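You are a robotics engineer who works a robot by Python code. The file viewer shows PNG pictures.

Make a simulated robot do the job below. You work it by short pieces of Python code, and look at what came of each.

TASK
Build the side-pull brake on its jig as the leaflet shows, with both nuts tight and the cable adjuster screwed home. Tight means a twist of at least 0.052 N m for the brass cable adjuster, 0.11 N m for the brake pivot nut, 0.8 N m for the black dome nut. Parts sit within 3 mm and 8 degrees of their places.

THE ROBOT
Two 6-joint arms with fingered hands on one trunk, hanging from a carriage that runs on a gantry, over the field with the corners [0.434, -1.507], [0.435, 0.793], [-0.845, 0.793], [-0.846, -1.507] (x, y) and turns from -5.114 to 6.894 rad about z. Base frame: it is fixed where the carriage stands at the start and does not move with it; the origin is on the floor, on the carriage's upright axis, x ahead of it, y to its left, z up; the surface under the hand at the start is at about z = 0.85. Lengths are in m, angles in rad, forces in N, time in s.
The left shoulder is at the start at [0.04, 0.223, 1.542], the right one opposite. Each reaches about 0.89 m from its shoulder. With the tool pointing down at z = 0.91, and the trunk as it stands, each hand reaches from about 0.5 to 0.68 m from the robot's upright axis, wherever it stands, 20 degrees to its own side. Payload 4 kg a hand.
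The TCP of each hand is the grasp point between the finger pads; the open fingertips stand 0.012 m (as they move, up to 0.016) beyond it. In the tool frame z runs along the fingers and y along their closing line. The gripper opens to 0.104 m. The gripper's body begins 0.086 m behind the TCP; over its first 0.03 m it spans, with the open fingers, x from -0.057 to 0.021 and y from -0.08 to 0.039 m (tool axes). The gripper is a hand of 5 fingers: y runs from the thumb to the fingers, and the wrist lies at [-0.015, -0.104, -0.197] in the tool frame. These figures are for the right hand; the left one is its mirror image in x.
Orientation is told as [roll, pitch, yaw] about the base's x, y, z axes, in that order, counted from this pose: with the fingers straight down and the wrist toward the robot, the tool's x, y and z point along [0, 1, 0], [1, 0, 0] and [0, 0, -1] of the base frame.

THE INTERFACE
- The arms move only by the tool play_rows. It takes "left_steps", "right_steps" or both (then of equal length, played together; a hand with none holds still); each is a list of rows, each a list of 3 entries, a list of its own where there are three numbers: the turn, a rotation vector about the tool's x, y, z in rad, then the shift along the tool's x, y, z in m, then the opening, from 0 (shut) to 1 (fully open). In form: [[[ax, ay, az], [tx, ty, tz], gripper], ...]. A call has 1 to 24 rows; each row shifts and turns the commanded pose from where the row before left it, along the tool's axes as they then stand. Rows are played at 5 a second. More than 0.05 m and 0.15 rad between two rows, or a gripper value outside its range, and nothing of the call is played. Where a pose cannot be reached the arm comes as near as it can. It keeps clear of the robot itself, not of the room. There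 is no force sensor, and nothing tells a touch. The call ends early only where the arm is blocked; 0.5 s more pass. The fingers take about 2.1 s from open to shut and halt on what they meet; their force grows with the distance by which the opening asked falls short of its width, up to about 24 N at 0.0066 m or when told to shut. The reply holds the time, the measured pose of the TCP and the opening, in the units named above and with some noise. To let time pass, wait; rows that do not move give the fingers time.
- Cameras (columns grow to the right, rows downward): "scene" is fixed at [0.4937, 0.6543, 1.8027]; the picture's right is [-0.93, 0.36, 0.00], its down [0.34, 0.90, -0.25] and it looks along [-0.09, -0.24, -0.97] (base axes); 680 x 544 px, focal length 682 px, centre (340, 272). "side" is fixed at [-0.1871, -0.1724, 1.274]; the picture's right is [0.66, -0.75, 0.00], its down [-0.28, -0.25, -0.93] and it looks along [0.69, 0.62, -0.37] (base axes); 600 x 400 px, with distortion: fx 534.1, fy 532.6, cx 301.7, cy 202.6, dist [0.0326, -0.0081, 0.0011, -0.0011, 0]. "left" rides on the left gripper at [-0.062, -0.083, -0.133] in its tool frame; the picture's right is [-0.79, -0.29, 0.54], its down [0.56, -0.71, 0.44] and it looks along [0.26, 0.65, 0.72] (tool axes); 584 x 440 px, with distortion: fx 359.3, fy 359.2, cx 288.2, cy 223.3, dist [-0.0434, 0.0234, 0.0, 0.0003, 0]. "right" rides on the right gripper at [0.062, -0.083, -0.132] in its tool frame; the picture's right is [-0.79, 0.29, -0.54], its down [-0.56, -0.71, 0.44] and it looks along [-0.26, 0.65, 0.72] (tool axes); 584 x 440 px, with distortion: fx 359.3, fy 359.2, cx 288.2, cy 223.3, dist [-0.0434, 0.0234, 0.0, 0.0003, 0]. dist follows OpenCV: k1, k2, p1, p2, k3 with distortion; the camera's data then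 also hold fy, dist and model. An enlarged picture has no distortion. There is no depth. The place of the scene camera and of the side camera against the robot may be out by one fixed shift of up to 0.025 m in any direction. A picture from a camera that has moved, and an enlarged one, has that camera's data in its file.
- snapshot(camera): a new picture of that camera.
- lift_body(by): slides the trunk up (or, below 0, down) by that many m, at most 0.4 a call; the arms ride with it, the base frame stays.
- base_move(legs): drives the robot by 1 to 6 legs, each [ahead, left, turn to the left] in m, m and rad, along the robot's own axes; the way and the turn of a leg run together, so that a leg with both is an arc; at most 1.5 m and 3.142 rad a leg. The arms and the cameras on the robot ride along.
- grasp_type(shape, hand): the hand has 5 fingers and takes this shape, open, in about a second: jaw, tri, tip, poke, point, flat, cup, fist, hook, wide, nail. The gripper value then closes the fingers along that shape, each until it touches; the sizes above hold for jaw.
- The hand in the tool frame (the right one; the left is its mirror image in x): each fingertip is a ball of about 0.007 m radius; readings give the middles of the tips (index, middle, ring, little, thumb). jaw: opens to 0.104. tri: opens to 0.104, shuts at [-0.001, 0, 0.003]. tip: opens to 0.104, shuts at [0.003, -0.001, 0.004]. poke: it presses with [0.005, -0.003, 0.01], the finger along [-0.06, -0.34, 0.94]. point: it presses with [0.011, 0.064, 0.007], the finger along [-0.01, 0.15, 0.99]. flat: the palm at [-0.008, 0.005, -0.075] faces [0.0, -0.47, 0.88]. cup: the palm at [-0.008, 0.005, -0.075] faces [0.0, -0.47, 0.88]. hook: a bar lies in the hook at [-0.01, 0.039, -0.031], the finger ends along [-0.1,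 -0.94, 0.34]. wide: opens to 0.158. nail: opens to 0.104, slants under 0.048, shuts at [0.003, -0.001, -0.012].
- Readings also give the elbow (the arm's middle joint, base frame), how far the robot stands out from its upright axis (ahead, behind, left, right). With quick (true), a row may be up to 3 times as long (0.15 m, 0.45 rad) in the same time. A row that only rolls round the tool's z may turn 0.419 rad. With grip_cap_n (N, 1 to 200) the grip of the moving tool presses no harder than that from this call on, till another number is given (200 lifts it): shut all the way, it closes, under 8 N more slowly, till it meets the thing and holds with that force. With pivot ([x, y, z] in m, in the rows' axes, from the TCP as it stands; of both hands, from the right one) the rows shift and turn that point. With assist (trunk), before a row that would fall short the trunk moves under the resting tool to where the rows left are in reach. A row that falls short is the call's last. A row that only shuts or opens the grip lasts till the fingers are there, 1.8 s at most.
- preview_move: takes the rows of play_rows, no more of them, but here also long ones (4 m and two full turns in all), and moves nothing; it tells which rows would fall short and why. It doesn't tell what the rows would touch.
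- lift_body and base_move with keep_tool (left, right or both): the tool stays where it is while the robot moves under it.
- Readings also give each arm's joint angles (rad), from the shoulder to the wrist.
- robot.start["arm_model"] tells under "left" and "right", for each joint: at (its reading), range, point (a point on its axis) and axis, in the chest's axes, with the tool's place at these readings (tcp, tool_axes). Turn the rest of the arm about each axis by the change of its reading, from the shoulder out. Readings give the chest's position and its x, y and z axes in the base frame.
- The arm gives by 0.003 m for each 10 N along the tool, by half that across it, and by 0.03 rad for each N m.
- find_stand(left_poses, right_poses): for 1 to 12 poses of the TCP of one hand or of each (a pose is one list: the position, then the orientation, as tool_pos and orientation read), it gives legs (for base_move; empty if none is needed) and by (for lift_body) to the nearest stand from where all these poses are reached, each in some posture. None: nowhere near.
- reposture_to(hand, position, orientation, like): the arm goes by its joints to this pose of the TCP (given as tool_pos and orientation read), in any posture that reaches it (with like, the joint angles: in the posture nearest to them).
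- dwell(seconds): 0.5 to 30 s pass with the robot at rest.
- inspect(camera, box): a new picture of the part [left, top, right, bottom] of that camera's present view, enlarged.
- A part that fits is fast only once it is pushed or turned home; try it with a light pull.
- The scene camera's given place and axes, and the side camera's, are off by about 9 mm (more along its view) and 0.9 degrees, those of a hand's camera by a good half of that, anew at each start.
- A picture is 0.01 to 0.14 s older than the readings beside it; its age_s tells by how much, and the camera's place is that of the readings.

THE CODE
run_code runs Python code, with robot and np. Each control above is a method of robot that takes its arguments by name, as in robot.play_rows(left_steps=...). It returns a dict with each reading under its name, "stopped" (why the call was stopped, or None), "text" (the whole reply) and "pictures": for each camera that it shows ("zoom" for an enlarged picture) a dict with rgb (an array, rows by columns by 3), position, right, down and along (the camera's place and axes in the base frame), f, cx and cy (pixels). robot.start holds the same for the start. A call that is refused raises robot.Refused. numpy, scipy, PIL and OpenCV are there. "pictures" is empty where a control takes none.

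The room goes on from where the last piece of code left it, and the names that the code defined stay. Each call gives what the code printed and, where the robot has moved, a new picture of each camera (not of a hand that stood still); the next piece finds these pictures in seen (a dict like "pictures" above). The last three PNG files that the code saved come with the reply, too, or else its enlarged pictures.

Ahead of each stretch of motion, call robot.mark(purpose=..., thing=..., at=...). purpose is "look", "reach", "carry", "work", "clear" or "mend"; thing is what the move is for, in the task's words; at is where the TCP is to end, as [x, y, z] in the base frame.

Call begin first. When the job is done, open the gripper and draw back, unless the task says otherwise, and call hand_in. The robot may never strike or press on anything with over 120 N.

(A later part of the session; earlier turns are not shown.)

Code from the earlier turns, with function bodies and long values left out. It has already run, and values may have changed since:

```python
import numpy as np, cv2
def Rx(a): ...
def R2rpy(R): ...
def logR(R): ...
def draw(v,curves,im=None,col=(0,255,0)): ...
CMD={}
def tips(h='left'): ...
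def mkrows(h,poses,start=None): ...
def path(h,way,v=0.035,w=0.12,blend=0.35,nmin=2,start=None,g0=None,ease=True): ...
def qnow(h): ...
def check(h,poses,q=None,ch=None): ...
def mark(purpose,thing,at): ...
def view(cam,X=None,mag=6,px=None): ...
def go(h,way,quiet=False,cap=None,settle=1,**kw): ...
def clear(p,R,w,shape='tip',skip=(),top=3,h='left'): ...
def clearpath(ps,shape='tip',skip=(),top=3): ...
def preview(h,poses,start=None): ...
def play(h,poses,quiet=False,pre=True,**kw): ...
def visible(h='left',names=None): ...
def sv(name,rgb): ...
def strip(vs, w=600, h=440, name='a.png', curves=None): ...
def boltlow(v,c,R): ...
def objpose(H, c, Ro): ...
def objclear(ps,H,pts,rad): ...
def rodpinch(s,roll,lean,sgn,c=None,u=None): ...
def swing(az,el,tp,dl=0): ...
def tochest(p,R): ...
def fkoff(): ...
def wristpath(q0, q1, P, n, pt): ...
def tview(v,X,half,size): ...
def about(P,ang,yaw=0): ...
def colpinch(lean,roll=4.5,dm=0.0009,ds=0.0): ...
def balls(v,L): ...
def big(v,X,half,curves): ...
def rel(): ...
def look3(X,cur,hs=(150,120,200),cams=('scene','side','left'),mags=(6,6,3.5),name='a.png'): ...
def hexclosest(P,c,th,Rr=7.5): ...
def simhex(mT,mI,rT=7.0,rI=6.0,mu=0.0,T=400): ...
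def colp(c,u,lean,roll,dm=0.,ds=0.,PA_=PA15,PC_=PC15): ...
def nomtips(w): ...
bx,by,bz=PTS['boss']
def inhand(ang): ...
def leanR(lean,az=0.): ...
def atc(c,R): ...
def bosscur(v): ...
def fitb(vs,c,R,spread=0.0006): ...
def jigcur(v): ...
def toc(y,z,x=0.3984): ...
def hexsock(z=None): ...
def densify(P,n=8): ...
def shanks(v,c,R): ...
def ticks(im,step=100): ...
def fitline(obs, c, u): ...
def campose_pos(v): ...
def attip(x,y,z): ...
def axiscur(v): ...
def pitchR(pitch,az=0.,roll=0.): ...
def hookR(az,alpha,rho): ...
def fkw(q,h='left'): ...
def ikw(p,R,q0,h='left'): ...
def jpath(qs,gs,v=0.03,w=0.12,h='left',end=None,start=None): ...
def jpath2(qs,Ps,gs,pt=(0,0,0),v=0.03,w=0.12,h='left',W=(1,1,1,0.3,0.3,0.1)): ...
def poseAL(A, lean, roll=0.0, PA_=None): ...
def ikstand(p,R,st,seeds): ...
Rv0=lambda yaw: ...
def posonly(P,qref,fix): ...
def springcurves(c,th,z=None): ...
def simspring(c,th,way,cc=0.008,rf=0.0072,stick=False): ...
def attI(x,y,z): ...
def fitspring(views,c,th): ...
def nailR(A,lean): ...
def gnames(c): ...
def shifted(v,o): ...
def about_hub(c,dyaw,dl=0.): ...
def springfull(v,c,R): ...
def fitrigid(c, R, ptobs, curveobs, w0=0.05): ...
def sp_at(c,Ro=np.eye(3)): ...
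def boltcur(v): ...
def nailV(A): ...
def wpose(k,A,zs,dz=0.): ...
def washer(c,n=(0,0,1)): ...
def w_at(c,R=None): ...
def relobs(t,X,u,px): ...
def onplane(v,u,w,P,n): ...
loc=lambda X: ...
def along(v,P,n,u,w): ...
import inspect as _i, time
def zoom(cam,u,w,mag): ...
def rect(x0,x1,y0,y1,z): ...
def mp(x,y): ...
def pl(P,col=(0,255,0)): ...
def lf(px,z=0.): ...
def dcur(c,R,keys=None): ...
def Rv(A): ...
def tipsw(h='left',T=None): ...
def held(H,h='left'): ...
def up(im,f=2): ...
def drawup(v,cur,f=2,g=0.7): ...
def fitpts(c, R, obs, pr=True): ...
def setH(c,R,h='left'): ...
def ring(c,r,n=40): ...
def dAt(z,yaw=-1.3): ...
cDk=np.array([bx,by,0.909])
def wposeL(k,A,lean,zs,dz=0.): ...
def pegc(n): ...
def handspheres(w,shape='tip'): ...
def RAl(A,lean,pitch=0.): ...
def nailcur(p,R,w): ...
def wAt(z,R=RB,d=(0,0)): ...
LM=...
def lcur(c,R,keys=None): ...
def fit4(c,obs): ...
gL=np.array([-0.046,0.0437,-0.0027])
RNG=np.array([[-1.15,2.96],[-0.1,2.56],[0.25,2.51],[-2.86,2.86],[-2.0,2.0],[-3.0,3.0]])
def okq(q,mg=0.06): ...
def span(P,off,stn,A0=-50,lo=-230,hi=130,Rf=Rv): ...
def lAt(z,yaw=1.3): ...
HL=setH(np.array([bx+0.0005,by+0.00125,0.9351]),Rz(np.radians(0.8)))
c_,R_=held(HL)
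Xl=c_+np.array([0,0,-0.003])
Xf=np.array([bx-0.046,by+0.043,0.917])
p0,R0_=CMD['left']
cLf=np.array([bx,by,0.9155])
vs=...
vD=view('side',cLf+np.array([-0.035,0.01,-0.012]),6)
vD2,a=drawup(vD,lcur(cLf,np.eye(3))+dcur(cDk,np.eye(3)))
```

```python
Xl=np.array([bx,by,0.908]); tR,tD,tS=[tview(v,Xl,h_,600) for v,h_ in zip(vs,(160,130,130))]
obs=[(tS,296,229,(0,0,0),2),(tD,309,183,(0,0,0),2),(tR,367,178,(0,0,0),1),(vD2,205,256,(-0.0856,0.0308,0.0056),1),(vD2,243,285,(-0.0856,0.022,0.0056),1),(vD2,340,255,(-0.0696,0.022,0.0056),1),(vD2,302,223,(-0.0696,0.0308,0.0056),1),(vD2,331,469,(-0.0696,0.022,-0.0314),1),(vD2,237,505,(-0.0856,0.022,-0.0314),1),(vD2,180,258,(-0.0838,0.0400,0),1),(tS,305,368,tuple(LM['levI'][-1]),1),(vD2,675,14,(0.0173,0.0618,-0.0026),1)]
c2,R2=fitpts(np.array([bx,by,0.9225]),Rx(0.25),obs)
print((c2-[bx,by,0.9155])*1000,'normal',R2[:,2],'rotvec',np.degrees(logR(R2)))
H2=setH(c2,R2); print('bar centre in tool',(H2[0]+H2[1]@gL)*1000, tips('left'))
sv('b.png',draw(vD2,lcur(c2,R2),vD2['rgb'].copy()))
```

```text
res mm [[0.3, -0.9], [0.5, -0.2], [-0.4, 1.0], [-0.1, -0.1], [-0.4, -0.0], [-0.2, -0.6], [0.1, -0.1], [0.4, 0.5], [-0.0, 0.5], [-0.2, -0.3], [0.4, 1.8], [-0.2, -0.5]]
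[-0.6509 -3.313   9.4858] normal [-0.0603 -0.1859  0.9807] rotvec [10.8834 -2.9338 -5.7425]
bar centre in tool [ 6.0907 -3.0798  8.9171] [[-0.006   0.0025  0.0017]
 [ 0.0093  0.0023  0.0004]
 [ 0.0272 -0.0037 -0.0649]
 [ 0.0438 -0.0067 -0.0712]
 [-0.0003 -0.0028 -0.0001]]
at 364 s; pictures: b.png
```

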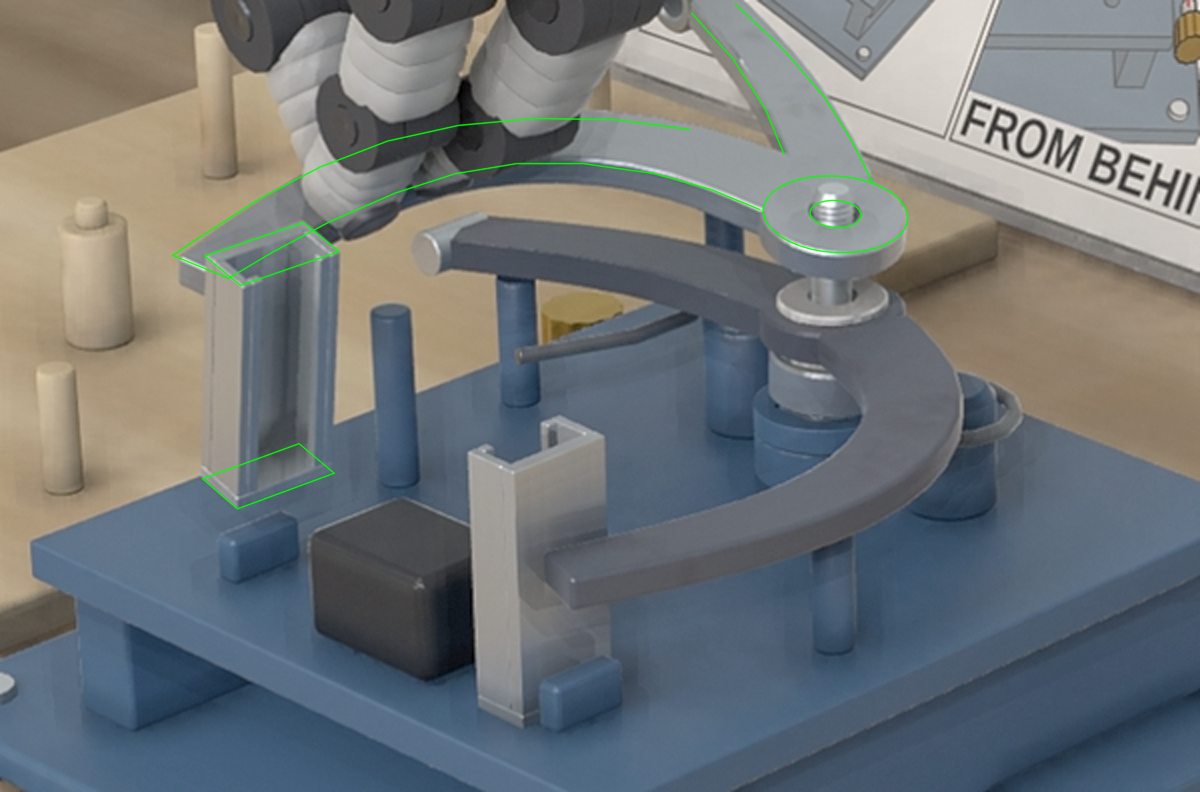

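```python
HL=H2
pH,RH=lAt(0.9235,1.5); print(pH,np.degrees(R2rpy(RH)))
mark('mend','light arm',pH)
r=go('left',[(pH,RH,0.0)],v=0.0025,w=0.035,settle=2)
c_,R_=held(HL); print(tips('left'))
vs=look3(Xl,lambda v:boltcur(v)+lcur(c_,R_,['boss','hole']),hs=(160,130,130),cams=('right','side','scene'),mags=(6,6,6),name='a.png')
vD=view('side',cLf+np.array([-0.035,0.01,-0.012]),6); vD2,a=drawup(vD,lcur(c_,R_)); sv('b.png',a)
```

```text
[0.3425 0.5026 0.9305] [ -3.9664 -10.5544 -79.9724]
left165 t 366.1 cmd [0.3425 0.5026 0.9305] rpy [ -4.  -10.3 -80. ] w 0.0037 | read-cmd [ 2.3  1.3 -1.7] fk-cmd [ 0.4 -0.5  0.1] rot [ 4.  1. -1.] 
[[-0.006   0.0025  0.0017]
 [ 0.0093  0.0023  0.0004]
 [ 0.0272 -0.0037 -0.0649]
 [ 0.0438 -0.0067 -0.0712]
 [-0.0003 -0.0028 -0.0001]]
at 366 s; pictures: scene, left, side, a.png, b.png
```

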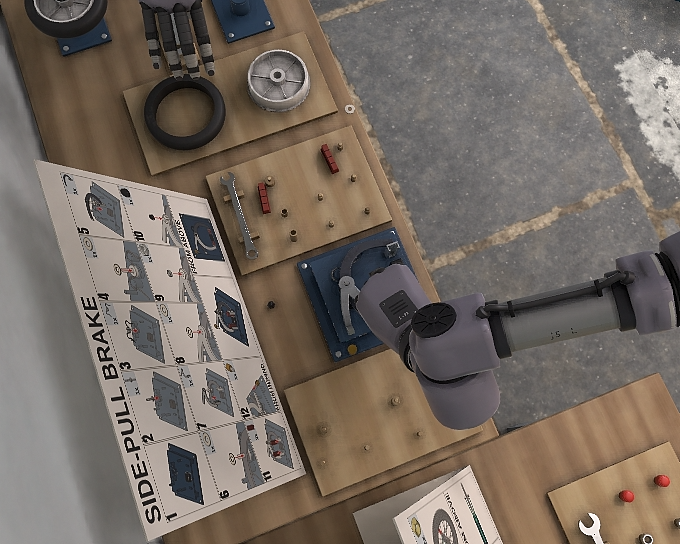

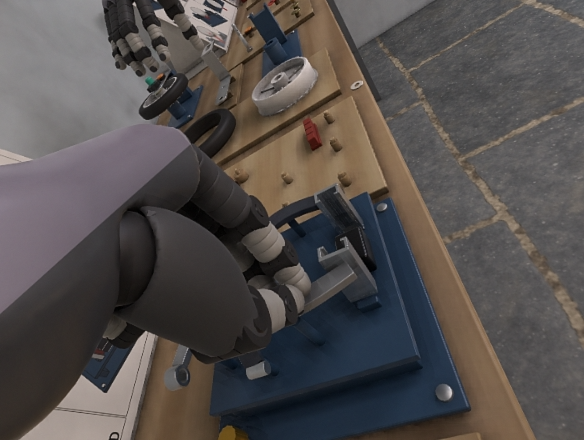

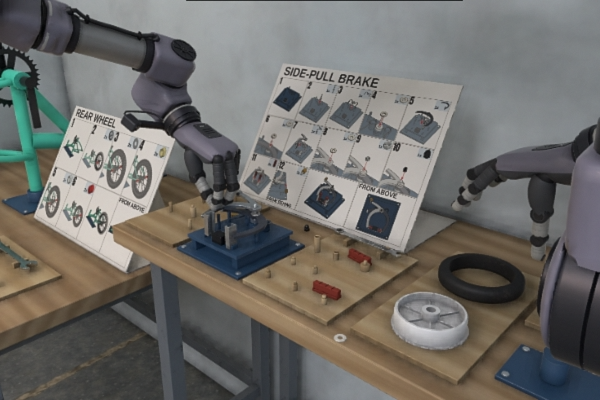

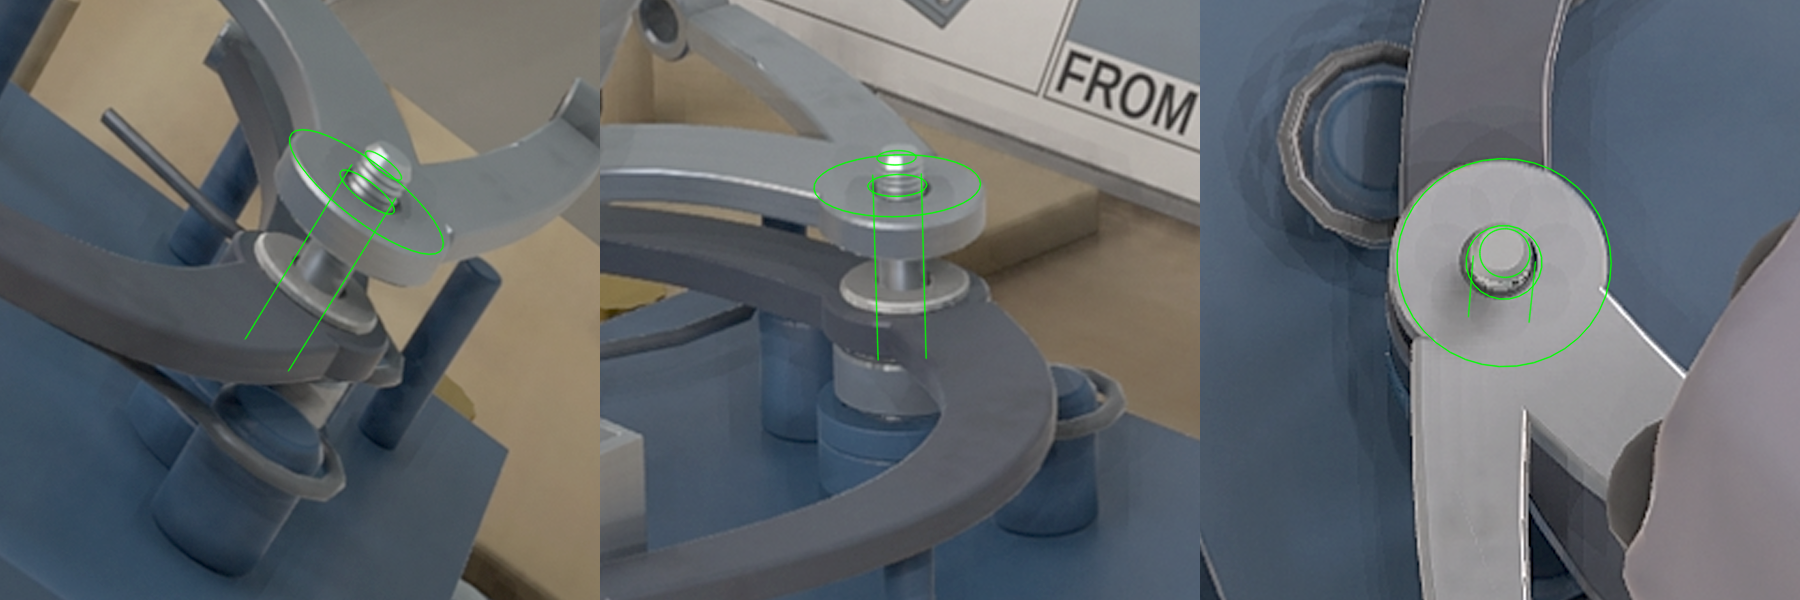

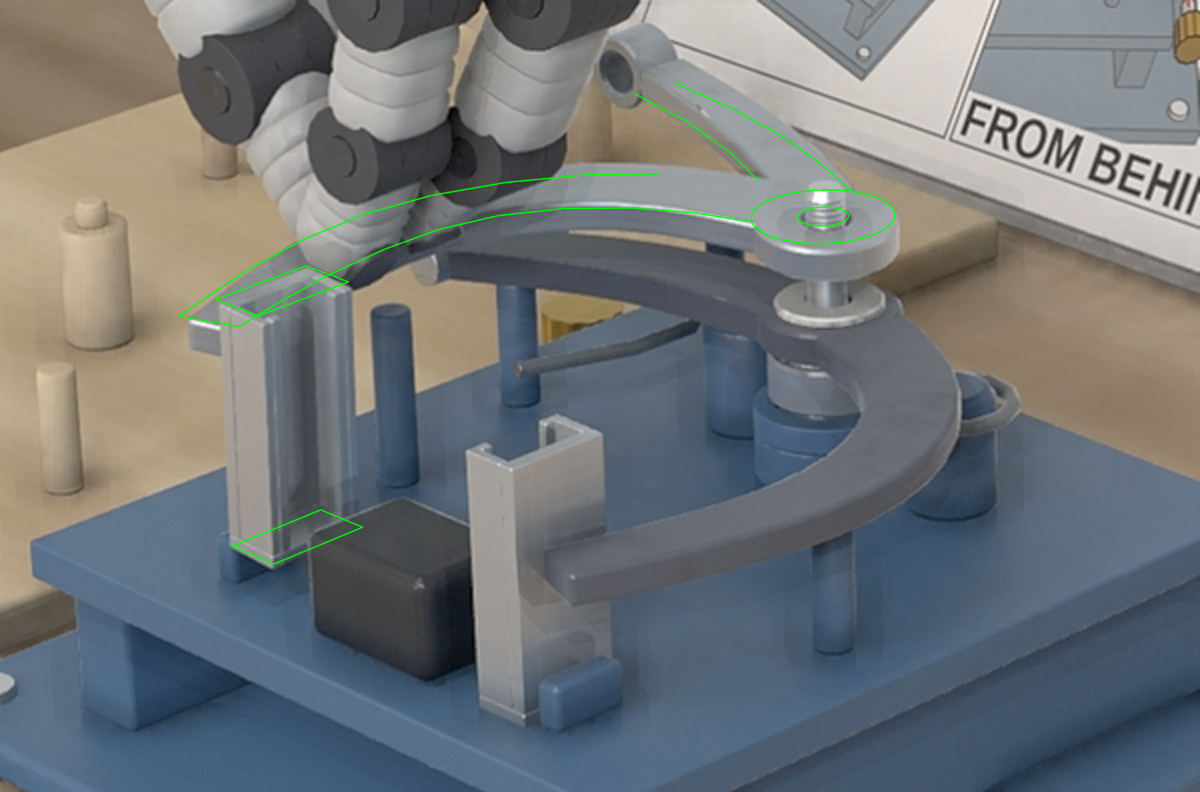

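```python
tR,tD,tS=[tview(v,Xl,h_,600) for v,h_ in zip(vs,(160,130,130))]
obs=[(tS,299,262,(0,0,0),2),(tD,301,185,(0,0,0),2),(vD2,221,303,(-0.0856,0.0308,0.0056),1),(vD2,259,322,(-0.0856,0.022,0.0056),1),(vD2,349,289,(-0.0696,0.022,0.0056),1),(vD2,274,568,(-0.0856,0.022,-0.0314),1),(vD2,190,322,(-0.0838,0.0400,0),1),(tS,325,410,tuple(LM['levI'][-1]),1),(vD2,619,73,(0.0173,0.0618,-0.0026),1)]
c2,R2=fitpts(c_,R_,obs)
print((c2-[bx,by,0.9155])*1000,'rotvec',np.degrees(logR(R2)))
HL=setH(c2,R2)
r=go('left',[lAt(0.9215,1.6)+(0.,),lAt(0.917,1.6)+(0.,)],v=0.0016,w=0.02,settle=2)
c_,R_=held(HL); print(tips('left'))
vs=look3(Xl,lambda v:boltcur(v)+lcur(c_,R_,['boss','hole']),hs=(160,130,130),cams=('right','side','scene'),mags=(6,6,6),name='a.png')
vD=view('side',cLf+np.array([-0.035,0.01,-0.012]),6); vD2,a=drawup(vD,lcur(c_,R_)); sv('b.png',a)
```

```text
res mm [[-0.1, -0.7], [0.1, -0.0], [-0.3, 0.4], [0.3, 0.5], [0.3, -0.1], [-0.0, -0.3], [-0.3, -0.6], [0.6, 1.6], [0.1, 0.1]]
[ 0.334  -0.5101  8.0506] rotvec [ 3.1862 -1.8825  1.0624]
left166 t 368.4 cmd [0.342  0.503  0.9234] rpy [ -6.3 -13.1 -79.2] w 0.0034 | read-cmd [ 0.6  1.3 -1.8] fk-cmd [-0.  -0.1 -0. ] rot [ 6. -1. -5.] 
[[-0.006   0.0025  0.0017]
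 [ 0.0093  0.0023  0.0004]
 [ 0.0272 -0.0037 -0.0649]
 [ 0.0438 -0.0067 -0.0712]
 [-0.0003 -0.0028 -0.0001]]
at 368 s; pictures: scene, left, side, a.png, b.png
```

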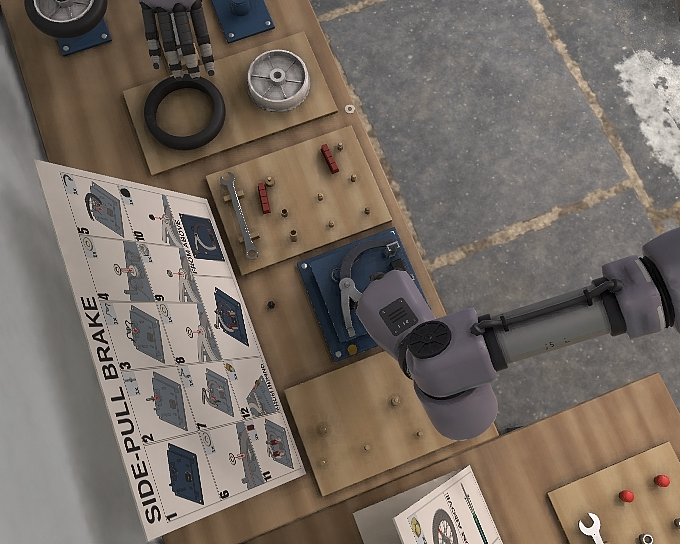

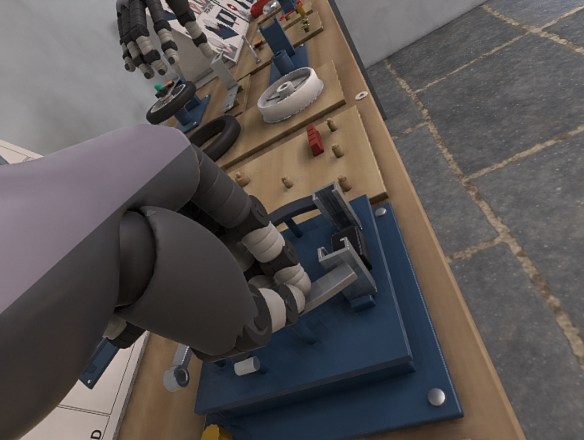

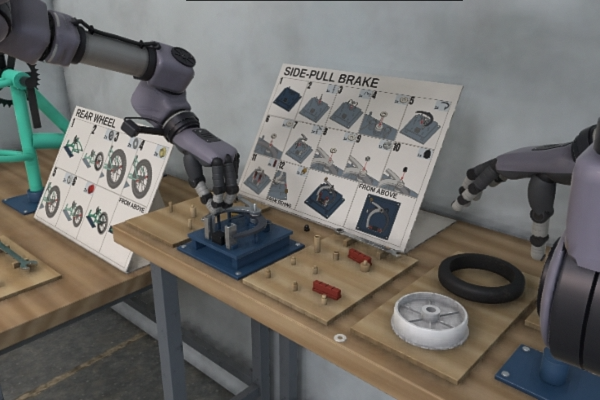

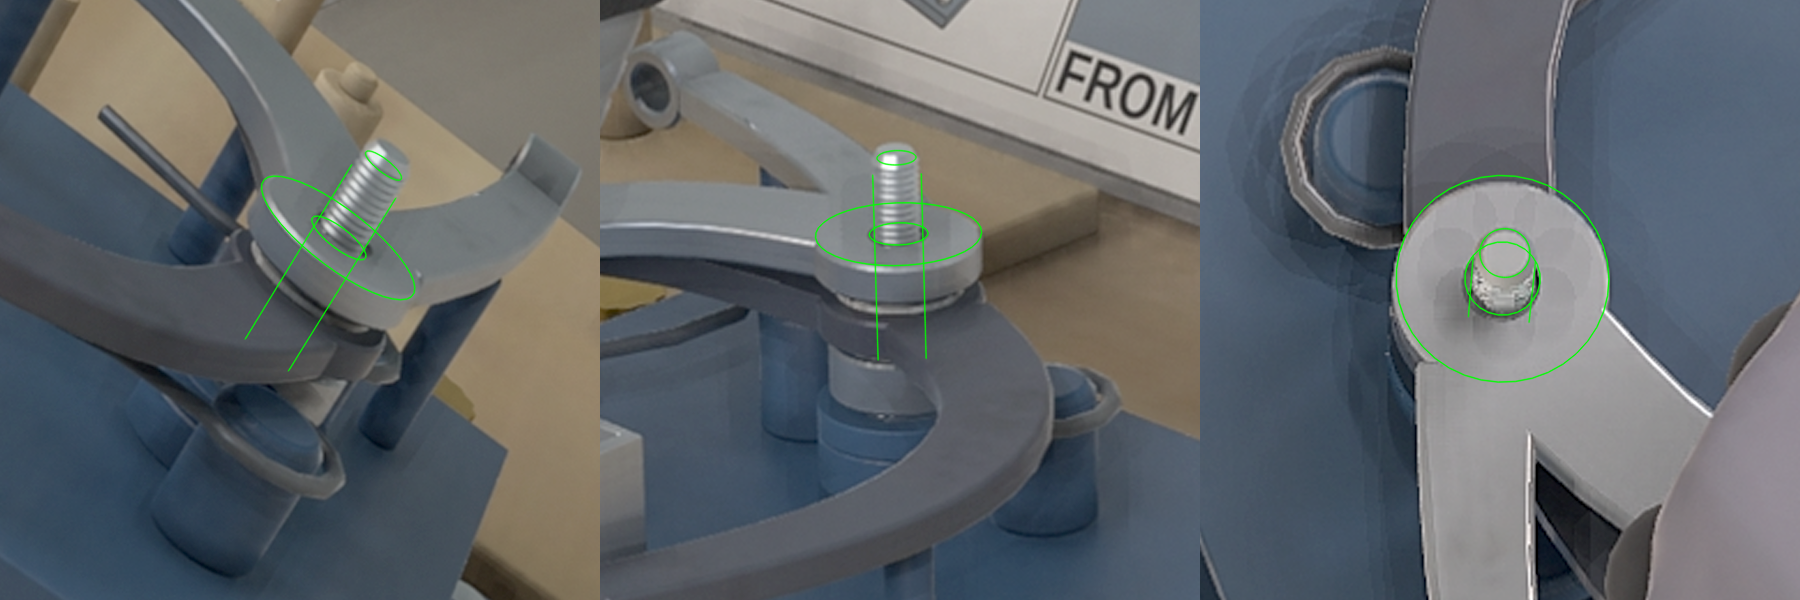

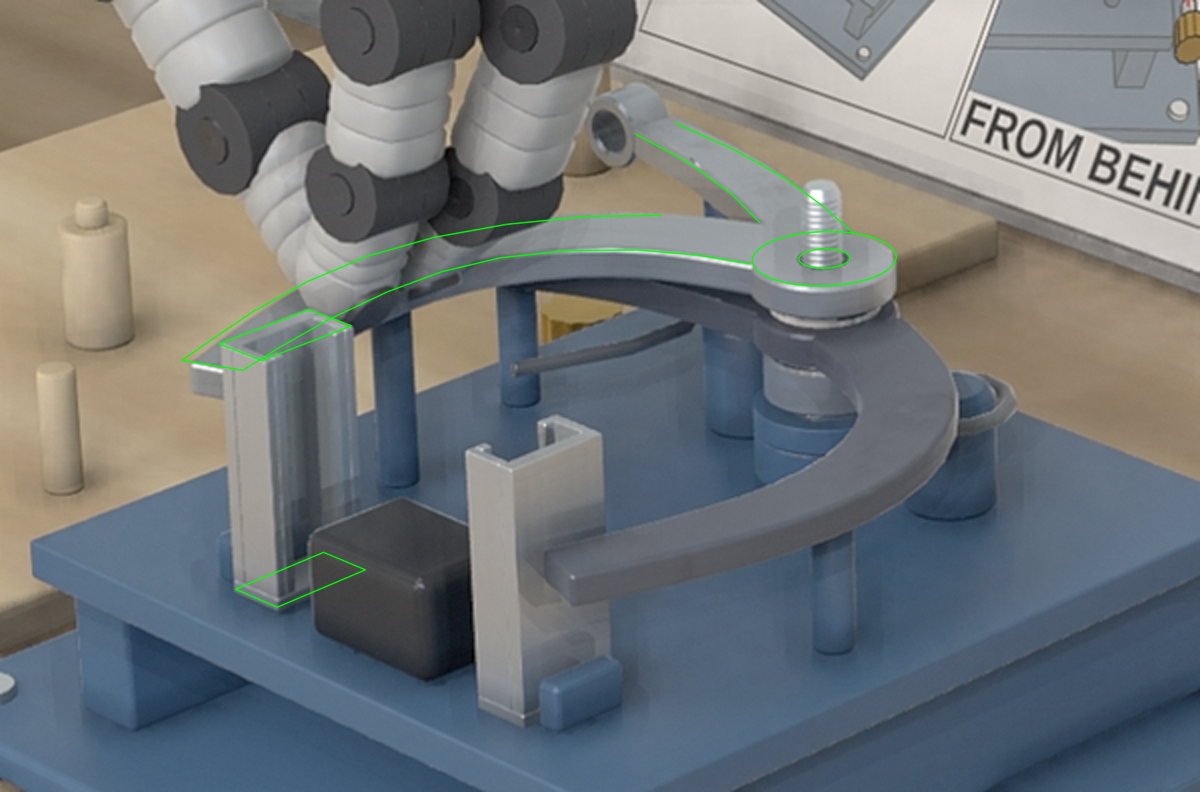

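```python
r=go('left',[lAt(0.916,0.5)+(0.,)],v=0.001,w=0.01,settle=1)
p0,R0_=CMD['left']
mark('clear','light arm',p0+[0,0,0.035])
r=go('left',[(p0+[0,0,0.0005],R0_,0.1),(p0+[0,0,0.003],R0_,0.24)],v=0.0007,settle=2,cap=200)
print(tips('left'))
r=go('left',[(p0+[0,0,0.035],R0_,0.26)],v=0.012,settle=1)
vs=look3(Xl,lambda v:boltcur(v)+lcur(cLf,np.eye(3),['boss','hole']),hs=(160,130,130),cams=('right','side','scene'),mags=(6,6,6),name='a.png')
vD=view('side',cLf+np.array([-0.035,0.01,-0.012]),6); vD2,a=drawup(vD,lcur(cLf,np.eye(3))+dcur(cDk,np.eye(3))); sv('b.png',a)
```

```text
left167 t 369.9 cmd [0.3428 0.504  0.9224] rpy [ -6.6 -13.2 -80.1] w 0.0017 | read-cmd [-0.6  1.5 -1.2] fk-cmd [-0.2 -0.3  0.4] rot [ 2.  4. -2.] 
left168 t 372.6 cmd [0.3428 0.504  0.9254] rpy [ -6.4 -13.2 -80.1] w 0.0254 | read-cmd [ 0.2  0.9 -1.3] fk-cmd [-1.3 -0.1 -0.1] rot [ 4. -0. -1.] 
[[-0.0079  0.02    0.0039]
 [ 0.0093  0.0184  0.0045]
 [ 0.0261 -0.007  -0.0557]
 [ 0.0422 -0.0084 -0.0622]
 [ 0.0001 -0.0202  0.0032]]
left169 t 374.0 cmd [0.3428 0.504  0.9574] rpy [ -6.4 -13.2 -80.1] w 0.0271 | read-cmd [ 0.9  1.  -1.9] fk-cmd [-0.8  1.2 -0.3] rot [ 4. -0. -1.]
at 374 s; pictures: scene, left, side, a.png, b.png
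```

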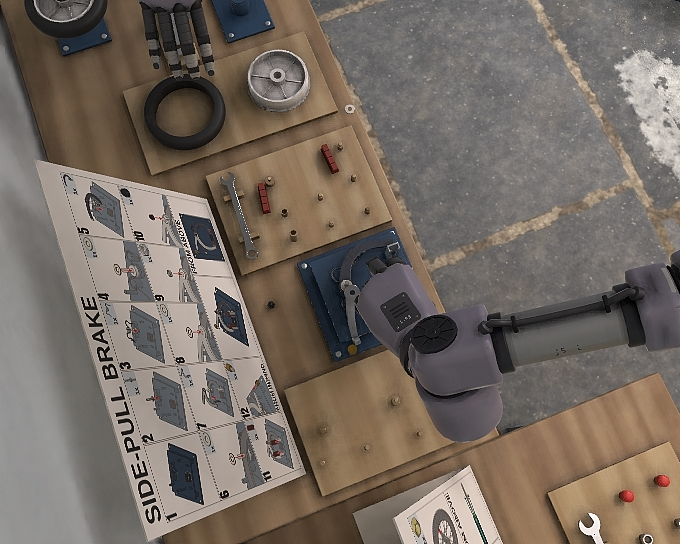

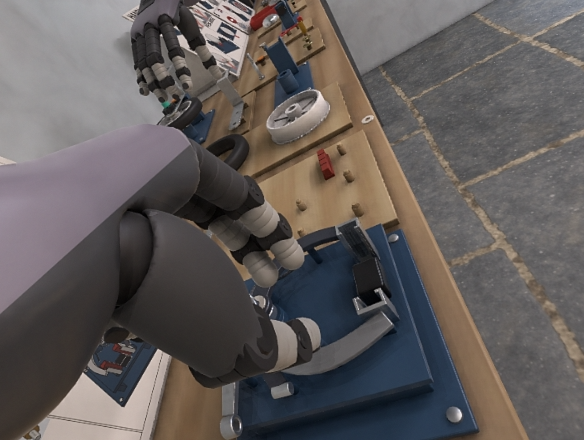

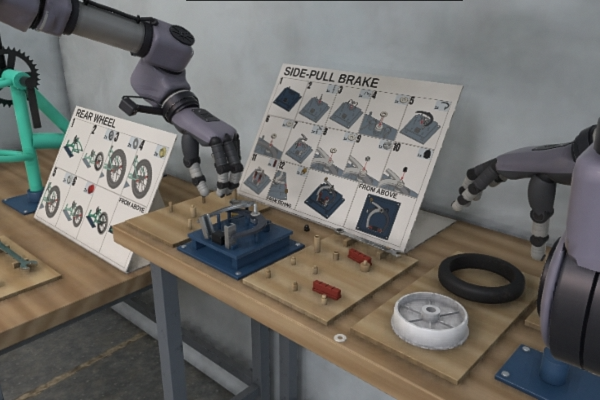

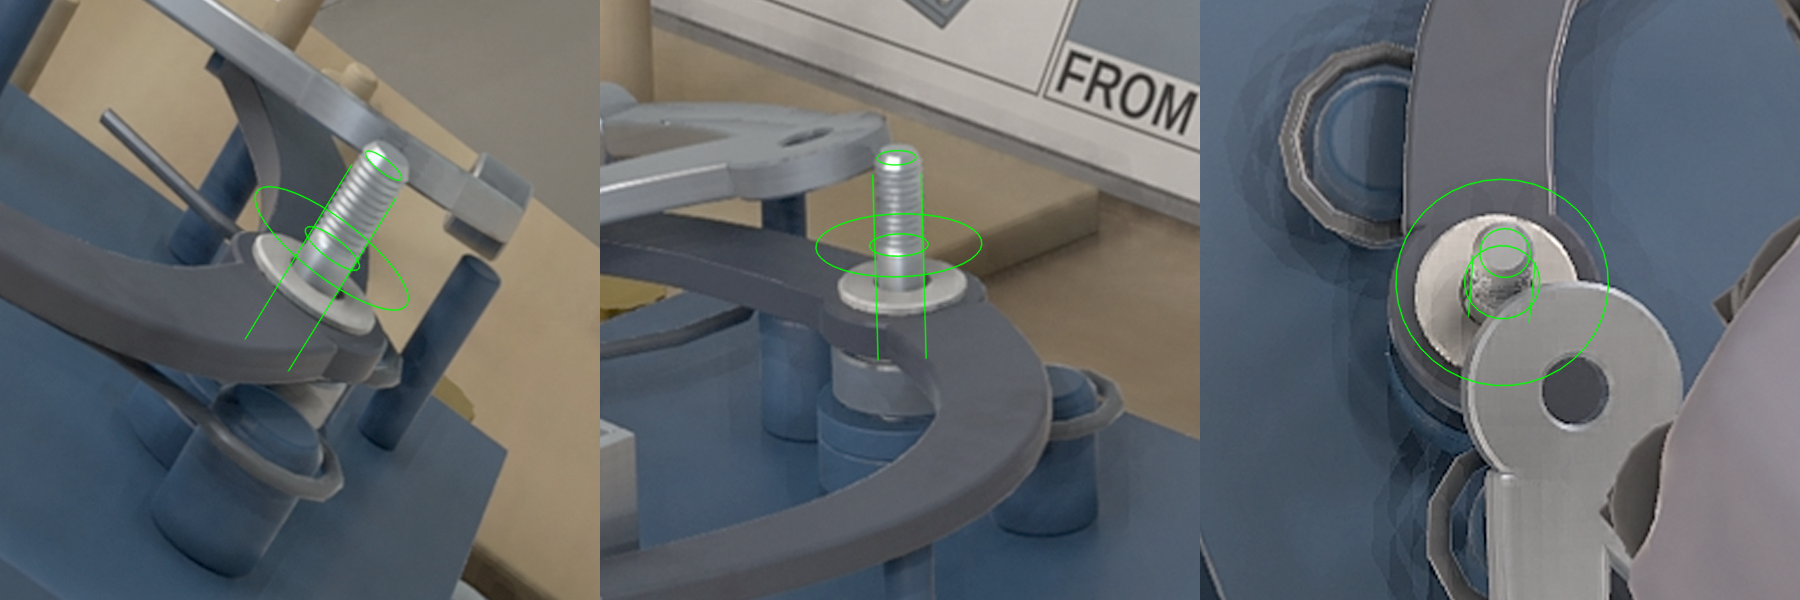

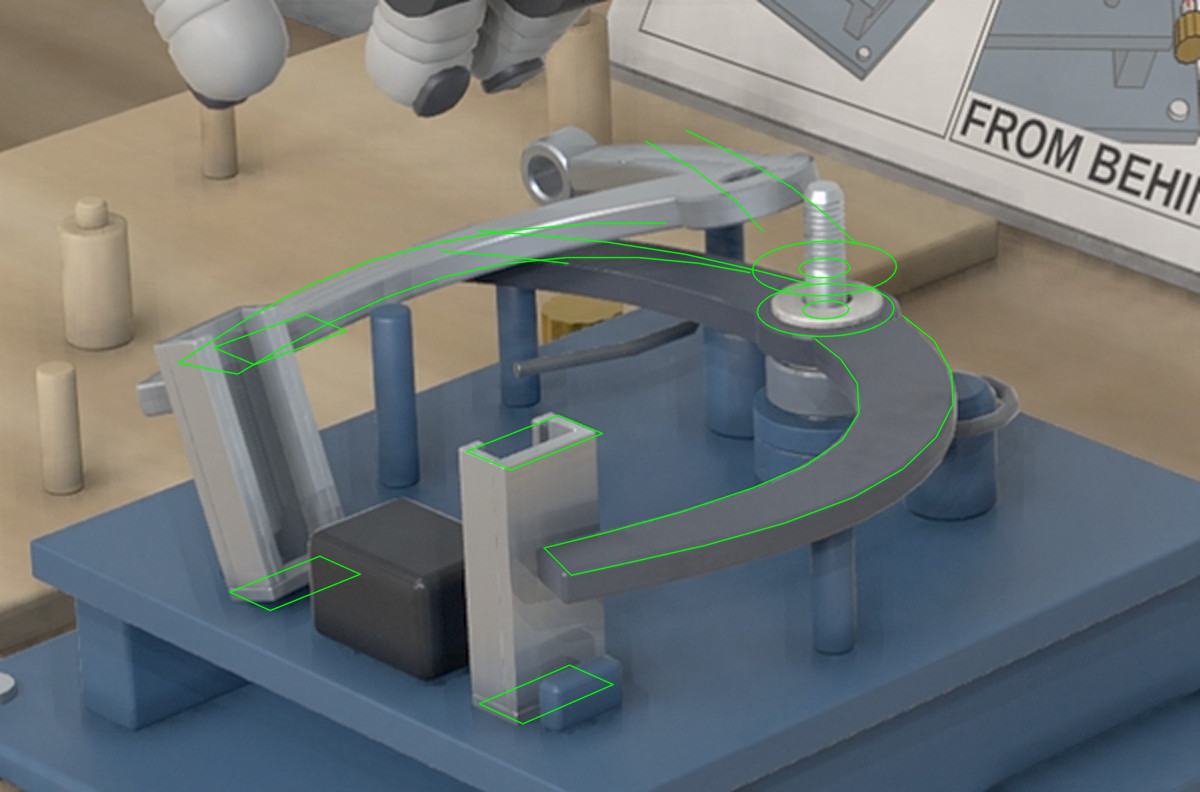

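```python
obs=[(tS,375,393,(0,0,0),2),(tD,209,137,(0,0,0),2),(vD2,156,346,(-0.0856,0.0308,0.0056),1),(vD2,191,346,(-0.0856,0.022,0.0056),1),(vD2,272,307,(-0.0696,0.022,0.0056),1),(vD2,270,600,(-0.0856,0.022,-0.0314),1),(vD2,234,600,(-0.0856,0.0308,-0.0314),1),(vD2,137,386,(-0.0838,0.0400,0),1),(vD2,545,171,(0.0173,0.0618,-0.0026),1)]
c2,R2=fitpts(np.array([bx-0.008,by+0.01,0.925]),Rx(-0.25),obs)
print((c2-[bx,by,0.9155])*1000,'rotvec',np.degrees(logR(R2)))
vLf=view('left',c2+R2@np.array([-0.04,0.04,0]),2.0); vR=view('right',c2+R2@np.array([-0.04,0.03,-0.01]),5)
vL2,a=drawup(vLf,lcur(c2,R2)); vR2,b=drawup(vR,lcur(c2,R2))
sv('a.png',a); sv('b.png',draw(vD2,lcur(c2,R2),vD2['rgb'].copy())); sv('c.png',b)
```

```text
res mm [[-0.1, -0.1], [-0.8, 0.0], [-0.3, 0.4], [0.5, 0.2], [1.2, 0.0], [0.2, -0.2], [-0.4, -0.2], [-0.4, -0.3], [0.5, 0.1]]
[-1.3016 15.0086 10.7436] rotvec [-16.6217  -2.9966   3.7064]
at 374 s; pictures: a.png, b.png, c.png
```

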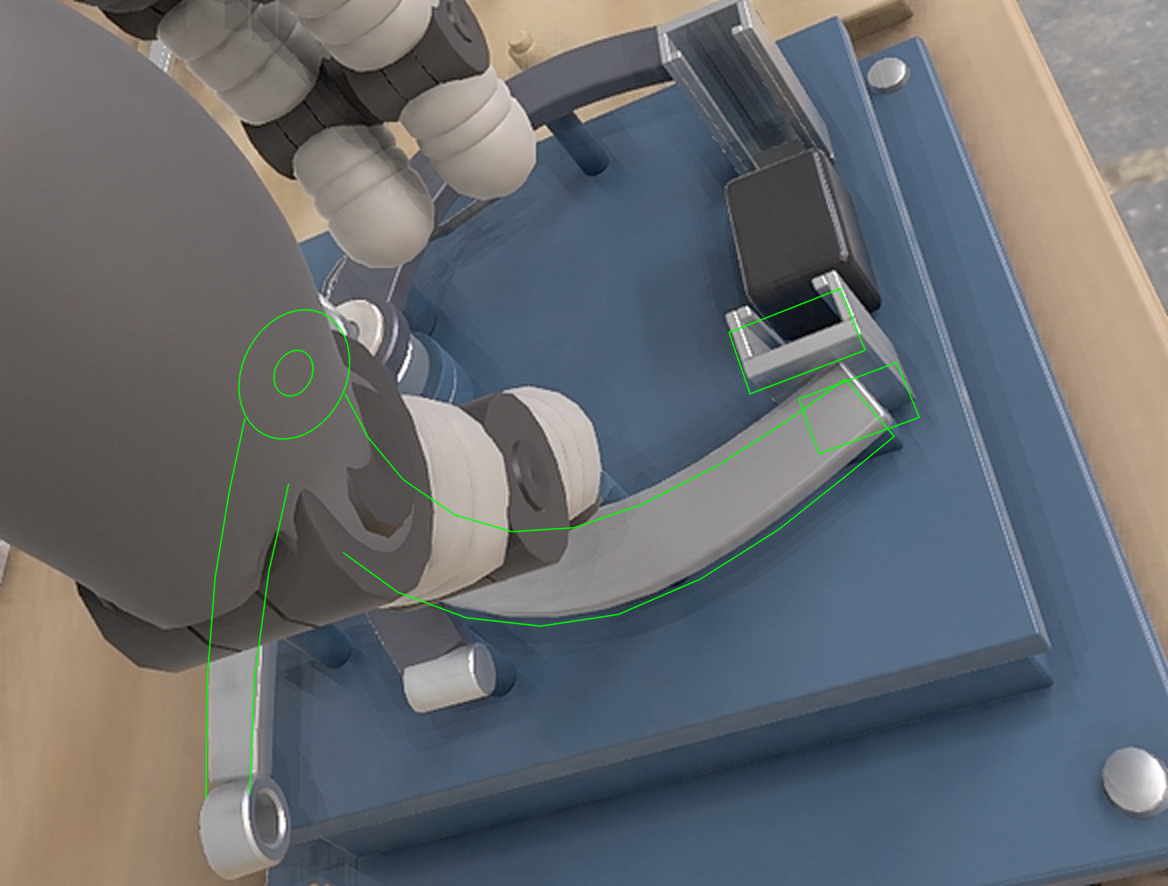

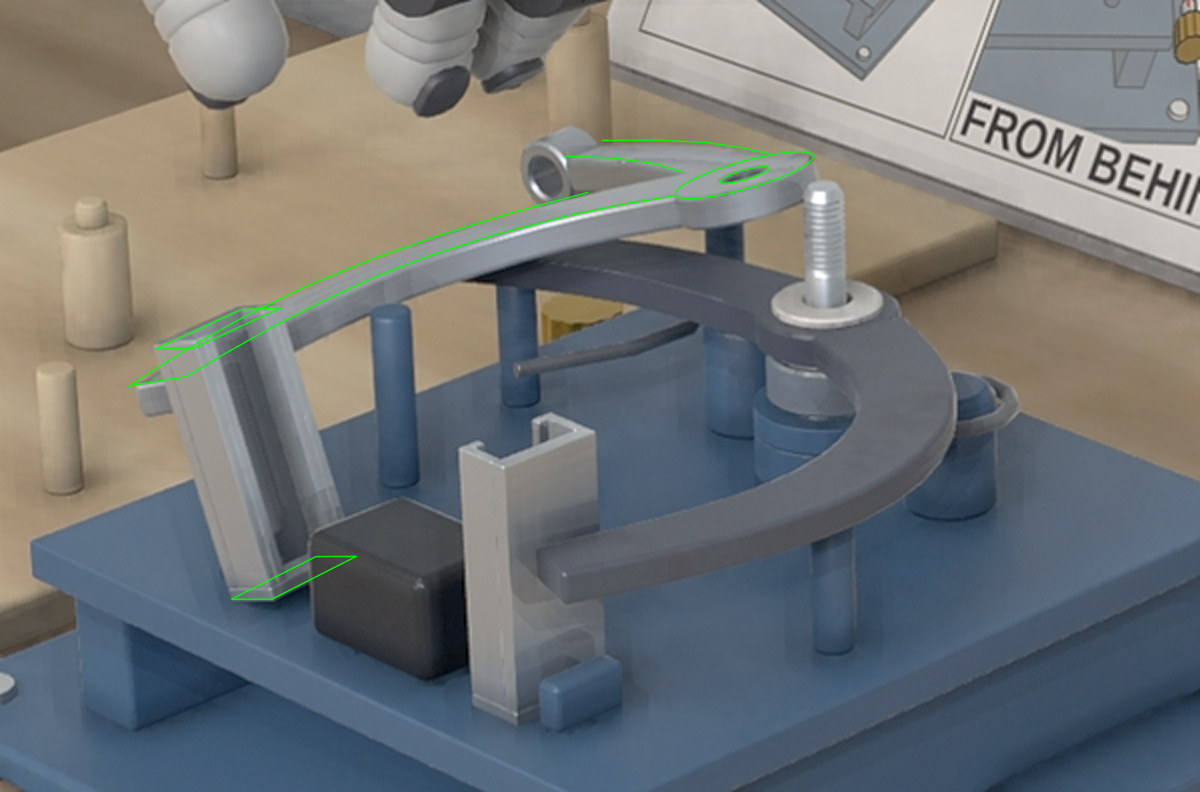

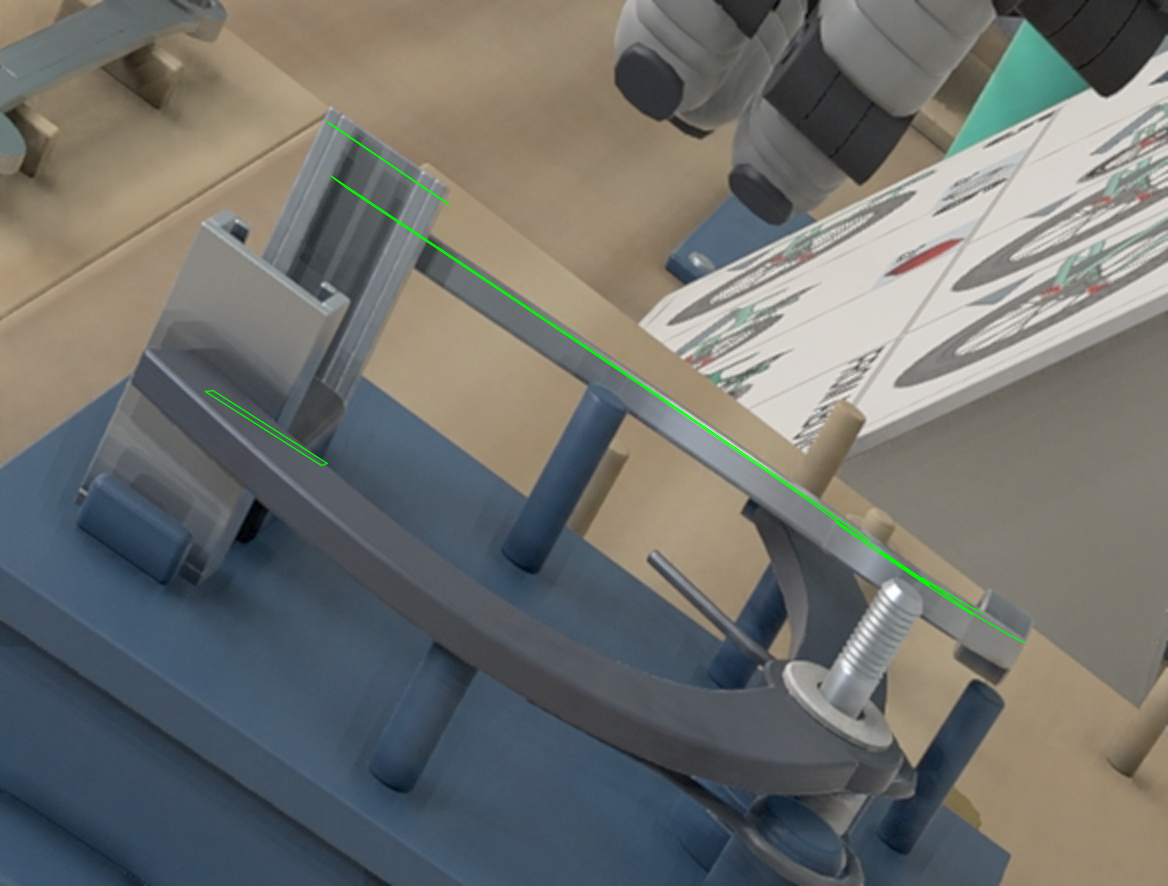

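```python
cL2,RL2=c2.copy(),R2.copy()
print('post2 in model',(np.array([0.3498,0.506,0.9107])-cL2)@RL2*1000)
gL=np.array([-0.056,0.0428,-0.0033]); RgL=Rv(98)
RS=RL2@RgL; cT=np.array([0.001,-0.001,0.0036]); pg=cL2+RL2@gL-RS@cT
print(pg,np.degrees(R2rpy(RS)))
T26=np.array([[-0.0075,0.0204,0.004],[0.0103,0.0214,0.004],[0.0005,-0.0225,0.003]]); T11=np.array([[-0.006,0.009,0.004],[0.01,0.0103,0.004],[0,-0.012,0.003]])
for T in (T26,T11): print(((pg+T@RS.T)-cL2)@RL2*1000)
print(clear(pg,RS,0.026,'tip',top=5))
p0,R0_=CMD['left']; n_=RL2[:,2]
way=[(p0+[0,0,0.012],Rv(-45),0.26),(np.array([0.343,0.515,0.972]),Rv(5),0.26),(np.array([0.340,0.525,0.968]),RL2@Rv(55),0.26),(pg+n_*0.04,RS,0.26),(pg+n_*0.013,RS,0.26)]
ps=path('left',way,v=0.03,w=0.14); print(len(ps),clearpath(ps,'tip',top=4)); ck=check('left',ps); print(None if ck is None else ck[0][::3].round(2))
HL=(RS.T@(cL2-pg),RS.T@RL2)
print(check('left',path('left',way+[lAt(0.94)+(0.,),lAt(0.9155)+(0.,)]))[0][-1])
```

```text
post2 in model [-42.1101  34.2686  -4.0944]
[0.336  0.5156 0.9116] [ -0.1072  16.8864 101.7175]
[[-50.561   65.1747  -3.7   ]
 [-68.327   63.6877  -3.7   ]
 [-52.5126  21.5788  -2.7   ]]
[[-50.4599  53.6769  -3.7   ]
 [-66.4851  52.7375  -3.7   ]
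 [-53.4788  32.0462  -2.7   ]]
[(3.7, 'thumb', 'post2'), (11.3, 'index', 'deck'), (17.5, 'index', 'railL'), (20.2, 'thumb', 'block'), (20.7, 'index', 'post2')]
27 [(10.9, 'thumb', 'post2', 26), (24.3, 'index', 'deck', 26), (25.1, 'index', 'post2', 26), (28.0, 'index', 'dkt2', 26)]
IK fails at 4 [0.3428 0.5042 0.967 ] [-0.99  1.75  1.99  2.86 -0.14 -1.96]
None
IK fails at 5 [0.3428 0.5043 0.9676] [-0.99  1.76  1.99  2.86 -0.11 -2.02]
Traceback (most recent call last):
  File "code250", line 13, in <module>
    print(check('left',path('left',way+[lAt(0.94)+(0.,),lAt(0.9155)+(0.,)]))[0][-1])
          ~~~~~~~~~~~~~~~~~~~~~~~~~~~~~~~~~~~~~~~~~~~~~~~~~~~~~~~~~~~~~~~~~~^^^
TypeError: 'NoneType' object is not subscriptable
at 374 s; pictures: none, as the robot has not moved
```

```python
print(qnow('left'))
def sols(p,R,n=40):
    out=[]; rg=np.random.default_rng(1)
    for i in range(n):
        s=RNG[:,0]+rg.random(6)*(RNG[:,1]-RNG[:,0]); s[:3]=qnow('left')[:3]+rg.normal(0,0.2,3)
        q=ikw(p,R,s); pp,RR=fkw(q)
        if np.linalg.norm(pp-p)<5e-4 and np.linalg.norm(logR(RR.T@R))<5e-3 and not any(np.abs(q-o).max()<0.05 for o in out): out.append(q)
    return out
for nm,(p,R) in {'grasp':(pg,RS),'dest':lAt(0.9155),'hover':lAt(0.945)}.items(): print(nm,[q.round(2).tolist() for q in sols(p,R)])
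```

```text
[-0.457  1.1    1.798  1.963 -1.166 -1.552]
grasp [[-0.43, 0.82, 1.97, -2.72, 1.59, -1.08], [-0.43, 0.3, 2.05, -0.06, -1.7, 1.87]]
dest [[-0.37, 0.02, 1.92, -0.62, -1.65, 1.7]]
hover [[-0.36, 0.02, 2.01, -0.62, -1.73, 1.64]]
at 374 s; pictures: none, as the robot has not moved
```

```python
gL=np.array([-0.059,0.0426,-0.0033]); RgL=Rv(102)
RS=RL2@RgL; pg=cL2+RL2@gL-RS@cT
for T in (T26,T11): print((((pg+T@RS.T)-cL2)@RL2*1000).round(1).tolist())
q0=qnow('left'); qg=np.array([-0.43,0.3,2.05,-0.06,-1.7,1.87])
qh=ikw(pg+n_*0.045,RS,qg); qh2=ikw(pg+n_*0.013,RS,qg); print(qh,qh2)
p0,R0_=CMD['left']
qs=[q0]
for f,j5,P in [(0.25,-0.85,(0.342,0.508,0.972)),(0.5,-0.85,(0.340,0.515,0.975)),(0.75,-1.25,(0.338,0.523,0.970))]:
    qr=q0+f*(qh-q0); qr[4]=j5; qs.append(posonly(np.array(P),qr,[3,4,5]))
qs.append(qh)
ps,qq=jpath(qs,[0.26]*5,v=0.03,w=0.14)
ps=ps+path('left',[(pg+n_*0.013,RS,0.26)],start=ps[-1][:2],g0=0.26,v=0.015)
print(len(ps)); print(np.round(qs,2)); print(clearpath(ps,'tip',top=5))
print([np.degrees(R2rpy(p[1])).round(0).tolist() for p in ps[::4]])
ck=check('left',ps); print(None if ck is None else (ck[0][::4].round(2),ck[1]))
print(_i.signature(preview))
```

```text
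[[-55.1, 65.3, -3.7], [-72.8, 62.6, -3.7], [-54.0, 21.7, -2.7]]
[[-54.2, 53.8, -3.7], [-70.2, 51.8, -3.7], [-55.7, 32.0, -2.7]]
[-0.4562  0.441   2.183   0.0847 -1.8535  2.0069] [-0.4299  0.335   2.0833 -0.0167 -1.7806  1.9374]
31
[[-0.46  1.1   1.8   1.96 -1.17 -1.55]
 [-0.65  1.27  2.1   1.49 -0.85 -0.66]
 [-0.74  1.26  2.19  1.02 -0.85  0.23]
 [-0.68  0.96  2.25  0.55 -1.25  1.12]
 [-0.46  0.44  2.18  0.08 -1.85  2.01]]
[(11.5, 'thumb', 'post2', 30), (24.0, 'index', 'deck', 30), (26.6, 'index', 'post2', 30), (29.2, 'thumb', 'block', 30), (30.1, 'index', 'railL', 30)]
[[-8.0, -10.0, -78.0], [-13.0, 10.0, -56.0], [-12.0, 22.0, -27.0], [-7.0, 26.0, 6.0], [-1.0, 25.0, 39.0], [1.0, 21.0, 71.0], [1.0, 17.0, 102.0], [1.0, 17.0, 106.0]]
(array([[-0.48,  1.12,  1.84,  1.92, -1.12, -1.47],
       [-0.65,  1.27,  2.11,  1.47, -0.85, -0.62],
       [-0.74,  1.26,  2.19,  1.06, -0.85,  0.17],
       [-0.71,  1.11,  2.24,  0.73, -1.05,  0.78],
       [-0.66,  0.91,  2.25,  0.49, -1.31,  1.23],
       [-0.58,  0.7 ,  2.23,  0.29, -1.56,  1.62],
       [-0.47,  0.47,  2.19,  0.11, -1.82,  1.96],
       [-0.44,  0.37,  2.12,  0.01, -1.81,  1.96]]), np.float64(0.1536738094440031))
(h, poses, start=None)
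at 374 s; pictures: none, as the robot has not moved
```

```python
rows=mkrows('left',ps[1::2]+[ps[-1],(pg,RS,0.26)])
rows=rows[0] if isinstance(rows,tuple) else rows
pv=robot.preview_move(left_steps=rows); print(pv['text'])
```

```text
every row is in reach
left fingertips at the last pose, as now bent (base frame): [[0.334, 0.536, 0.9], [0.318, 0.53, 0.901], [0.306, 0.518, 0.965], [0.291, 0.514, 0.973], [0.338, 0.496, 0.913]]
at 374 s; pictures: scene, side
```

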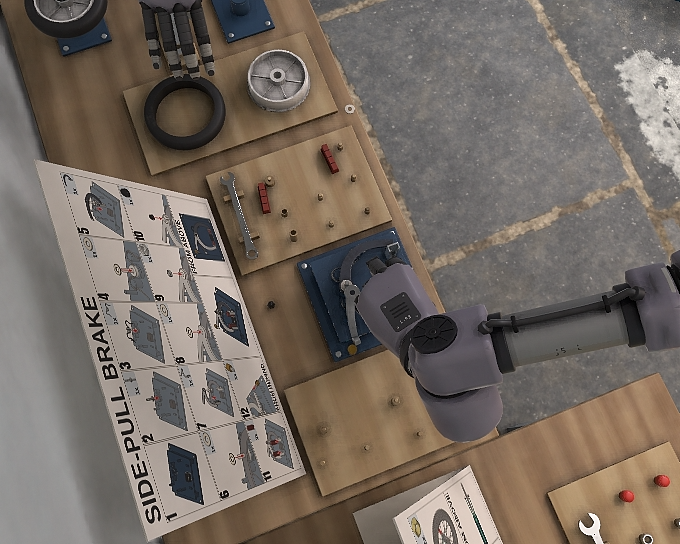

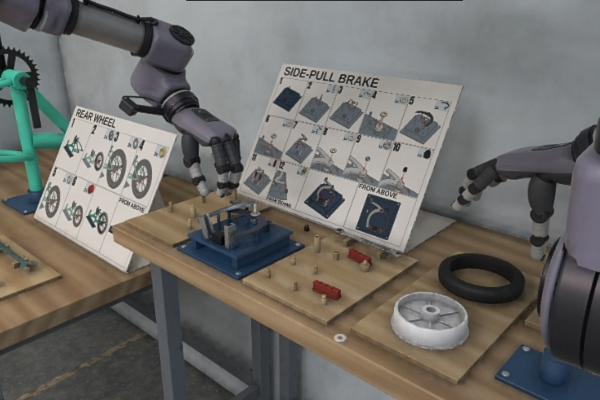

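```python
mark('mend','light arm',pg)
ps2=ps[:-4]+path('left',[(pg+n_*0.016,RS,0.26)],start=ps[-5][:2],g0=0.26,v=0.012)
r=play('left',ps2+[ps2[-1]]*2)
T=tips('left'); Tw=tipsw(T=T); print(((Tw-cL2)@RL2*1000).round(1))
Xg=cL2+RL2@(gL+[0,0,0.008])
vs=look3(Xg,lambda v:lcur(cL2,RL2)+balls(v,[(Tw[0],0.007),(Tw[1],0.007),(Tw[4],0.008)]),hs=(150,130,260),cams=('right','side','left'),mags=(6,6,2.5),name='a.png')
```

```text
left171 t 381.4 cmd [0.332  0.5197 0.9268] rpy [  0.9  16.8 105.8] w 0.0271 | read-cmd [-0.3  0.6 -1.9] fk-cmd [-0.4  0.6 -0.5] rot [ 2. -3. -1.] 
[[-55.3  66.2  12.1]
 [-72.8  61.2  11.9]
 [-82.3  31.5  72. ]
 [-97.8  26.8  78.5]
 [-53.6  23.5  14. ]]
at 381 s; pictures: scene, left, side, a.png
```

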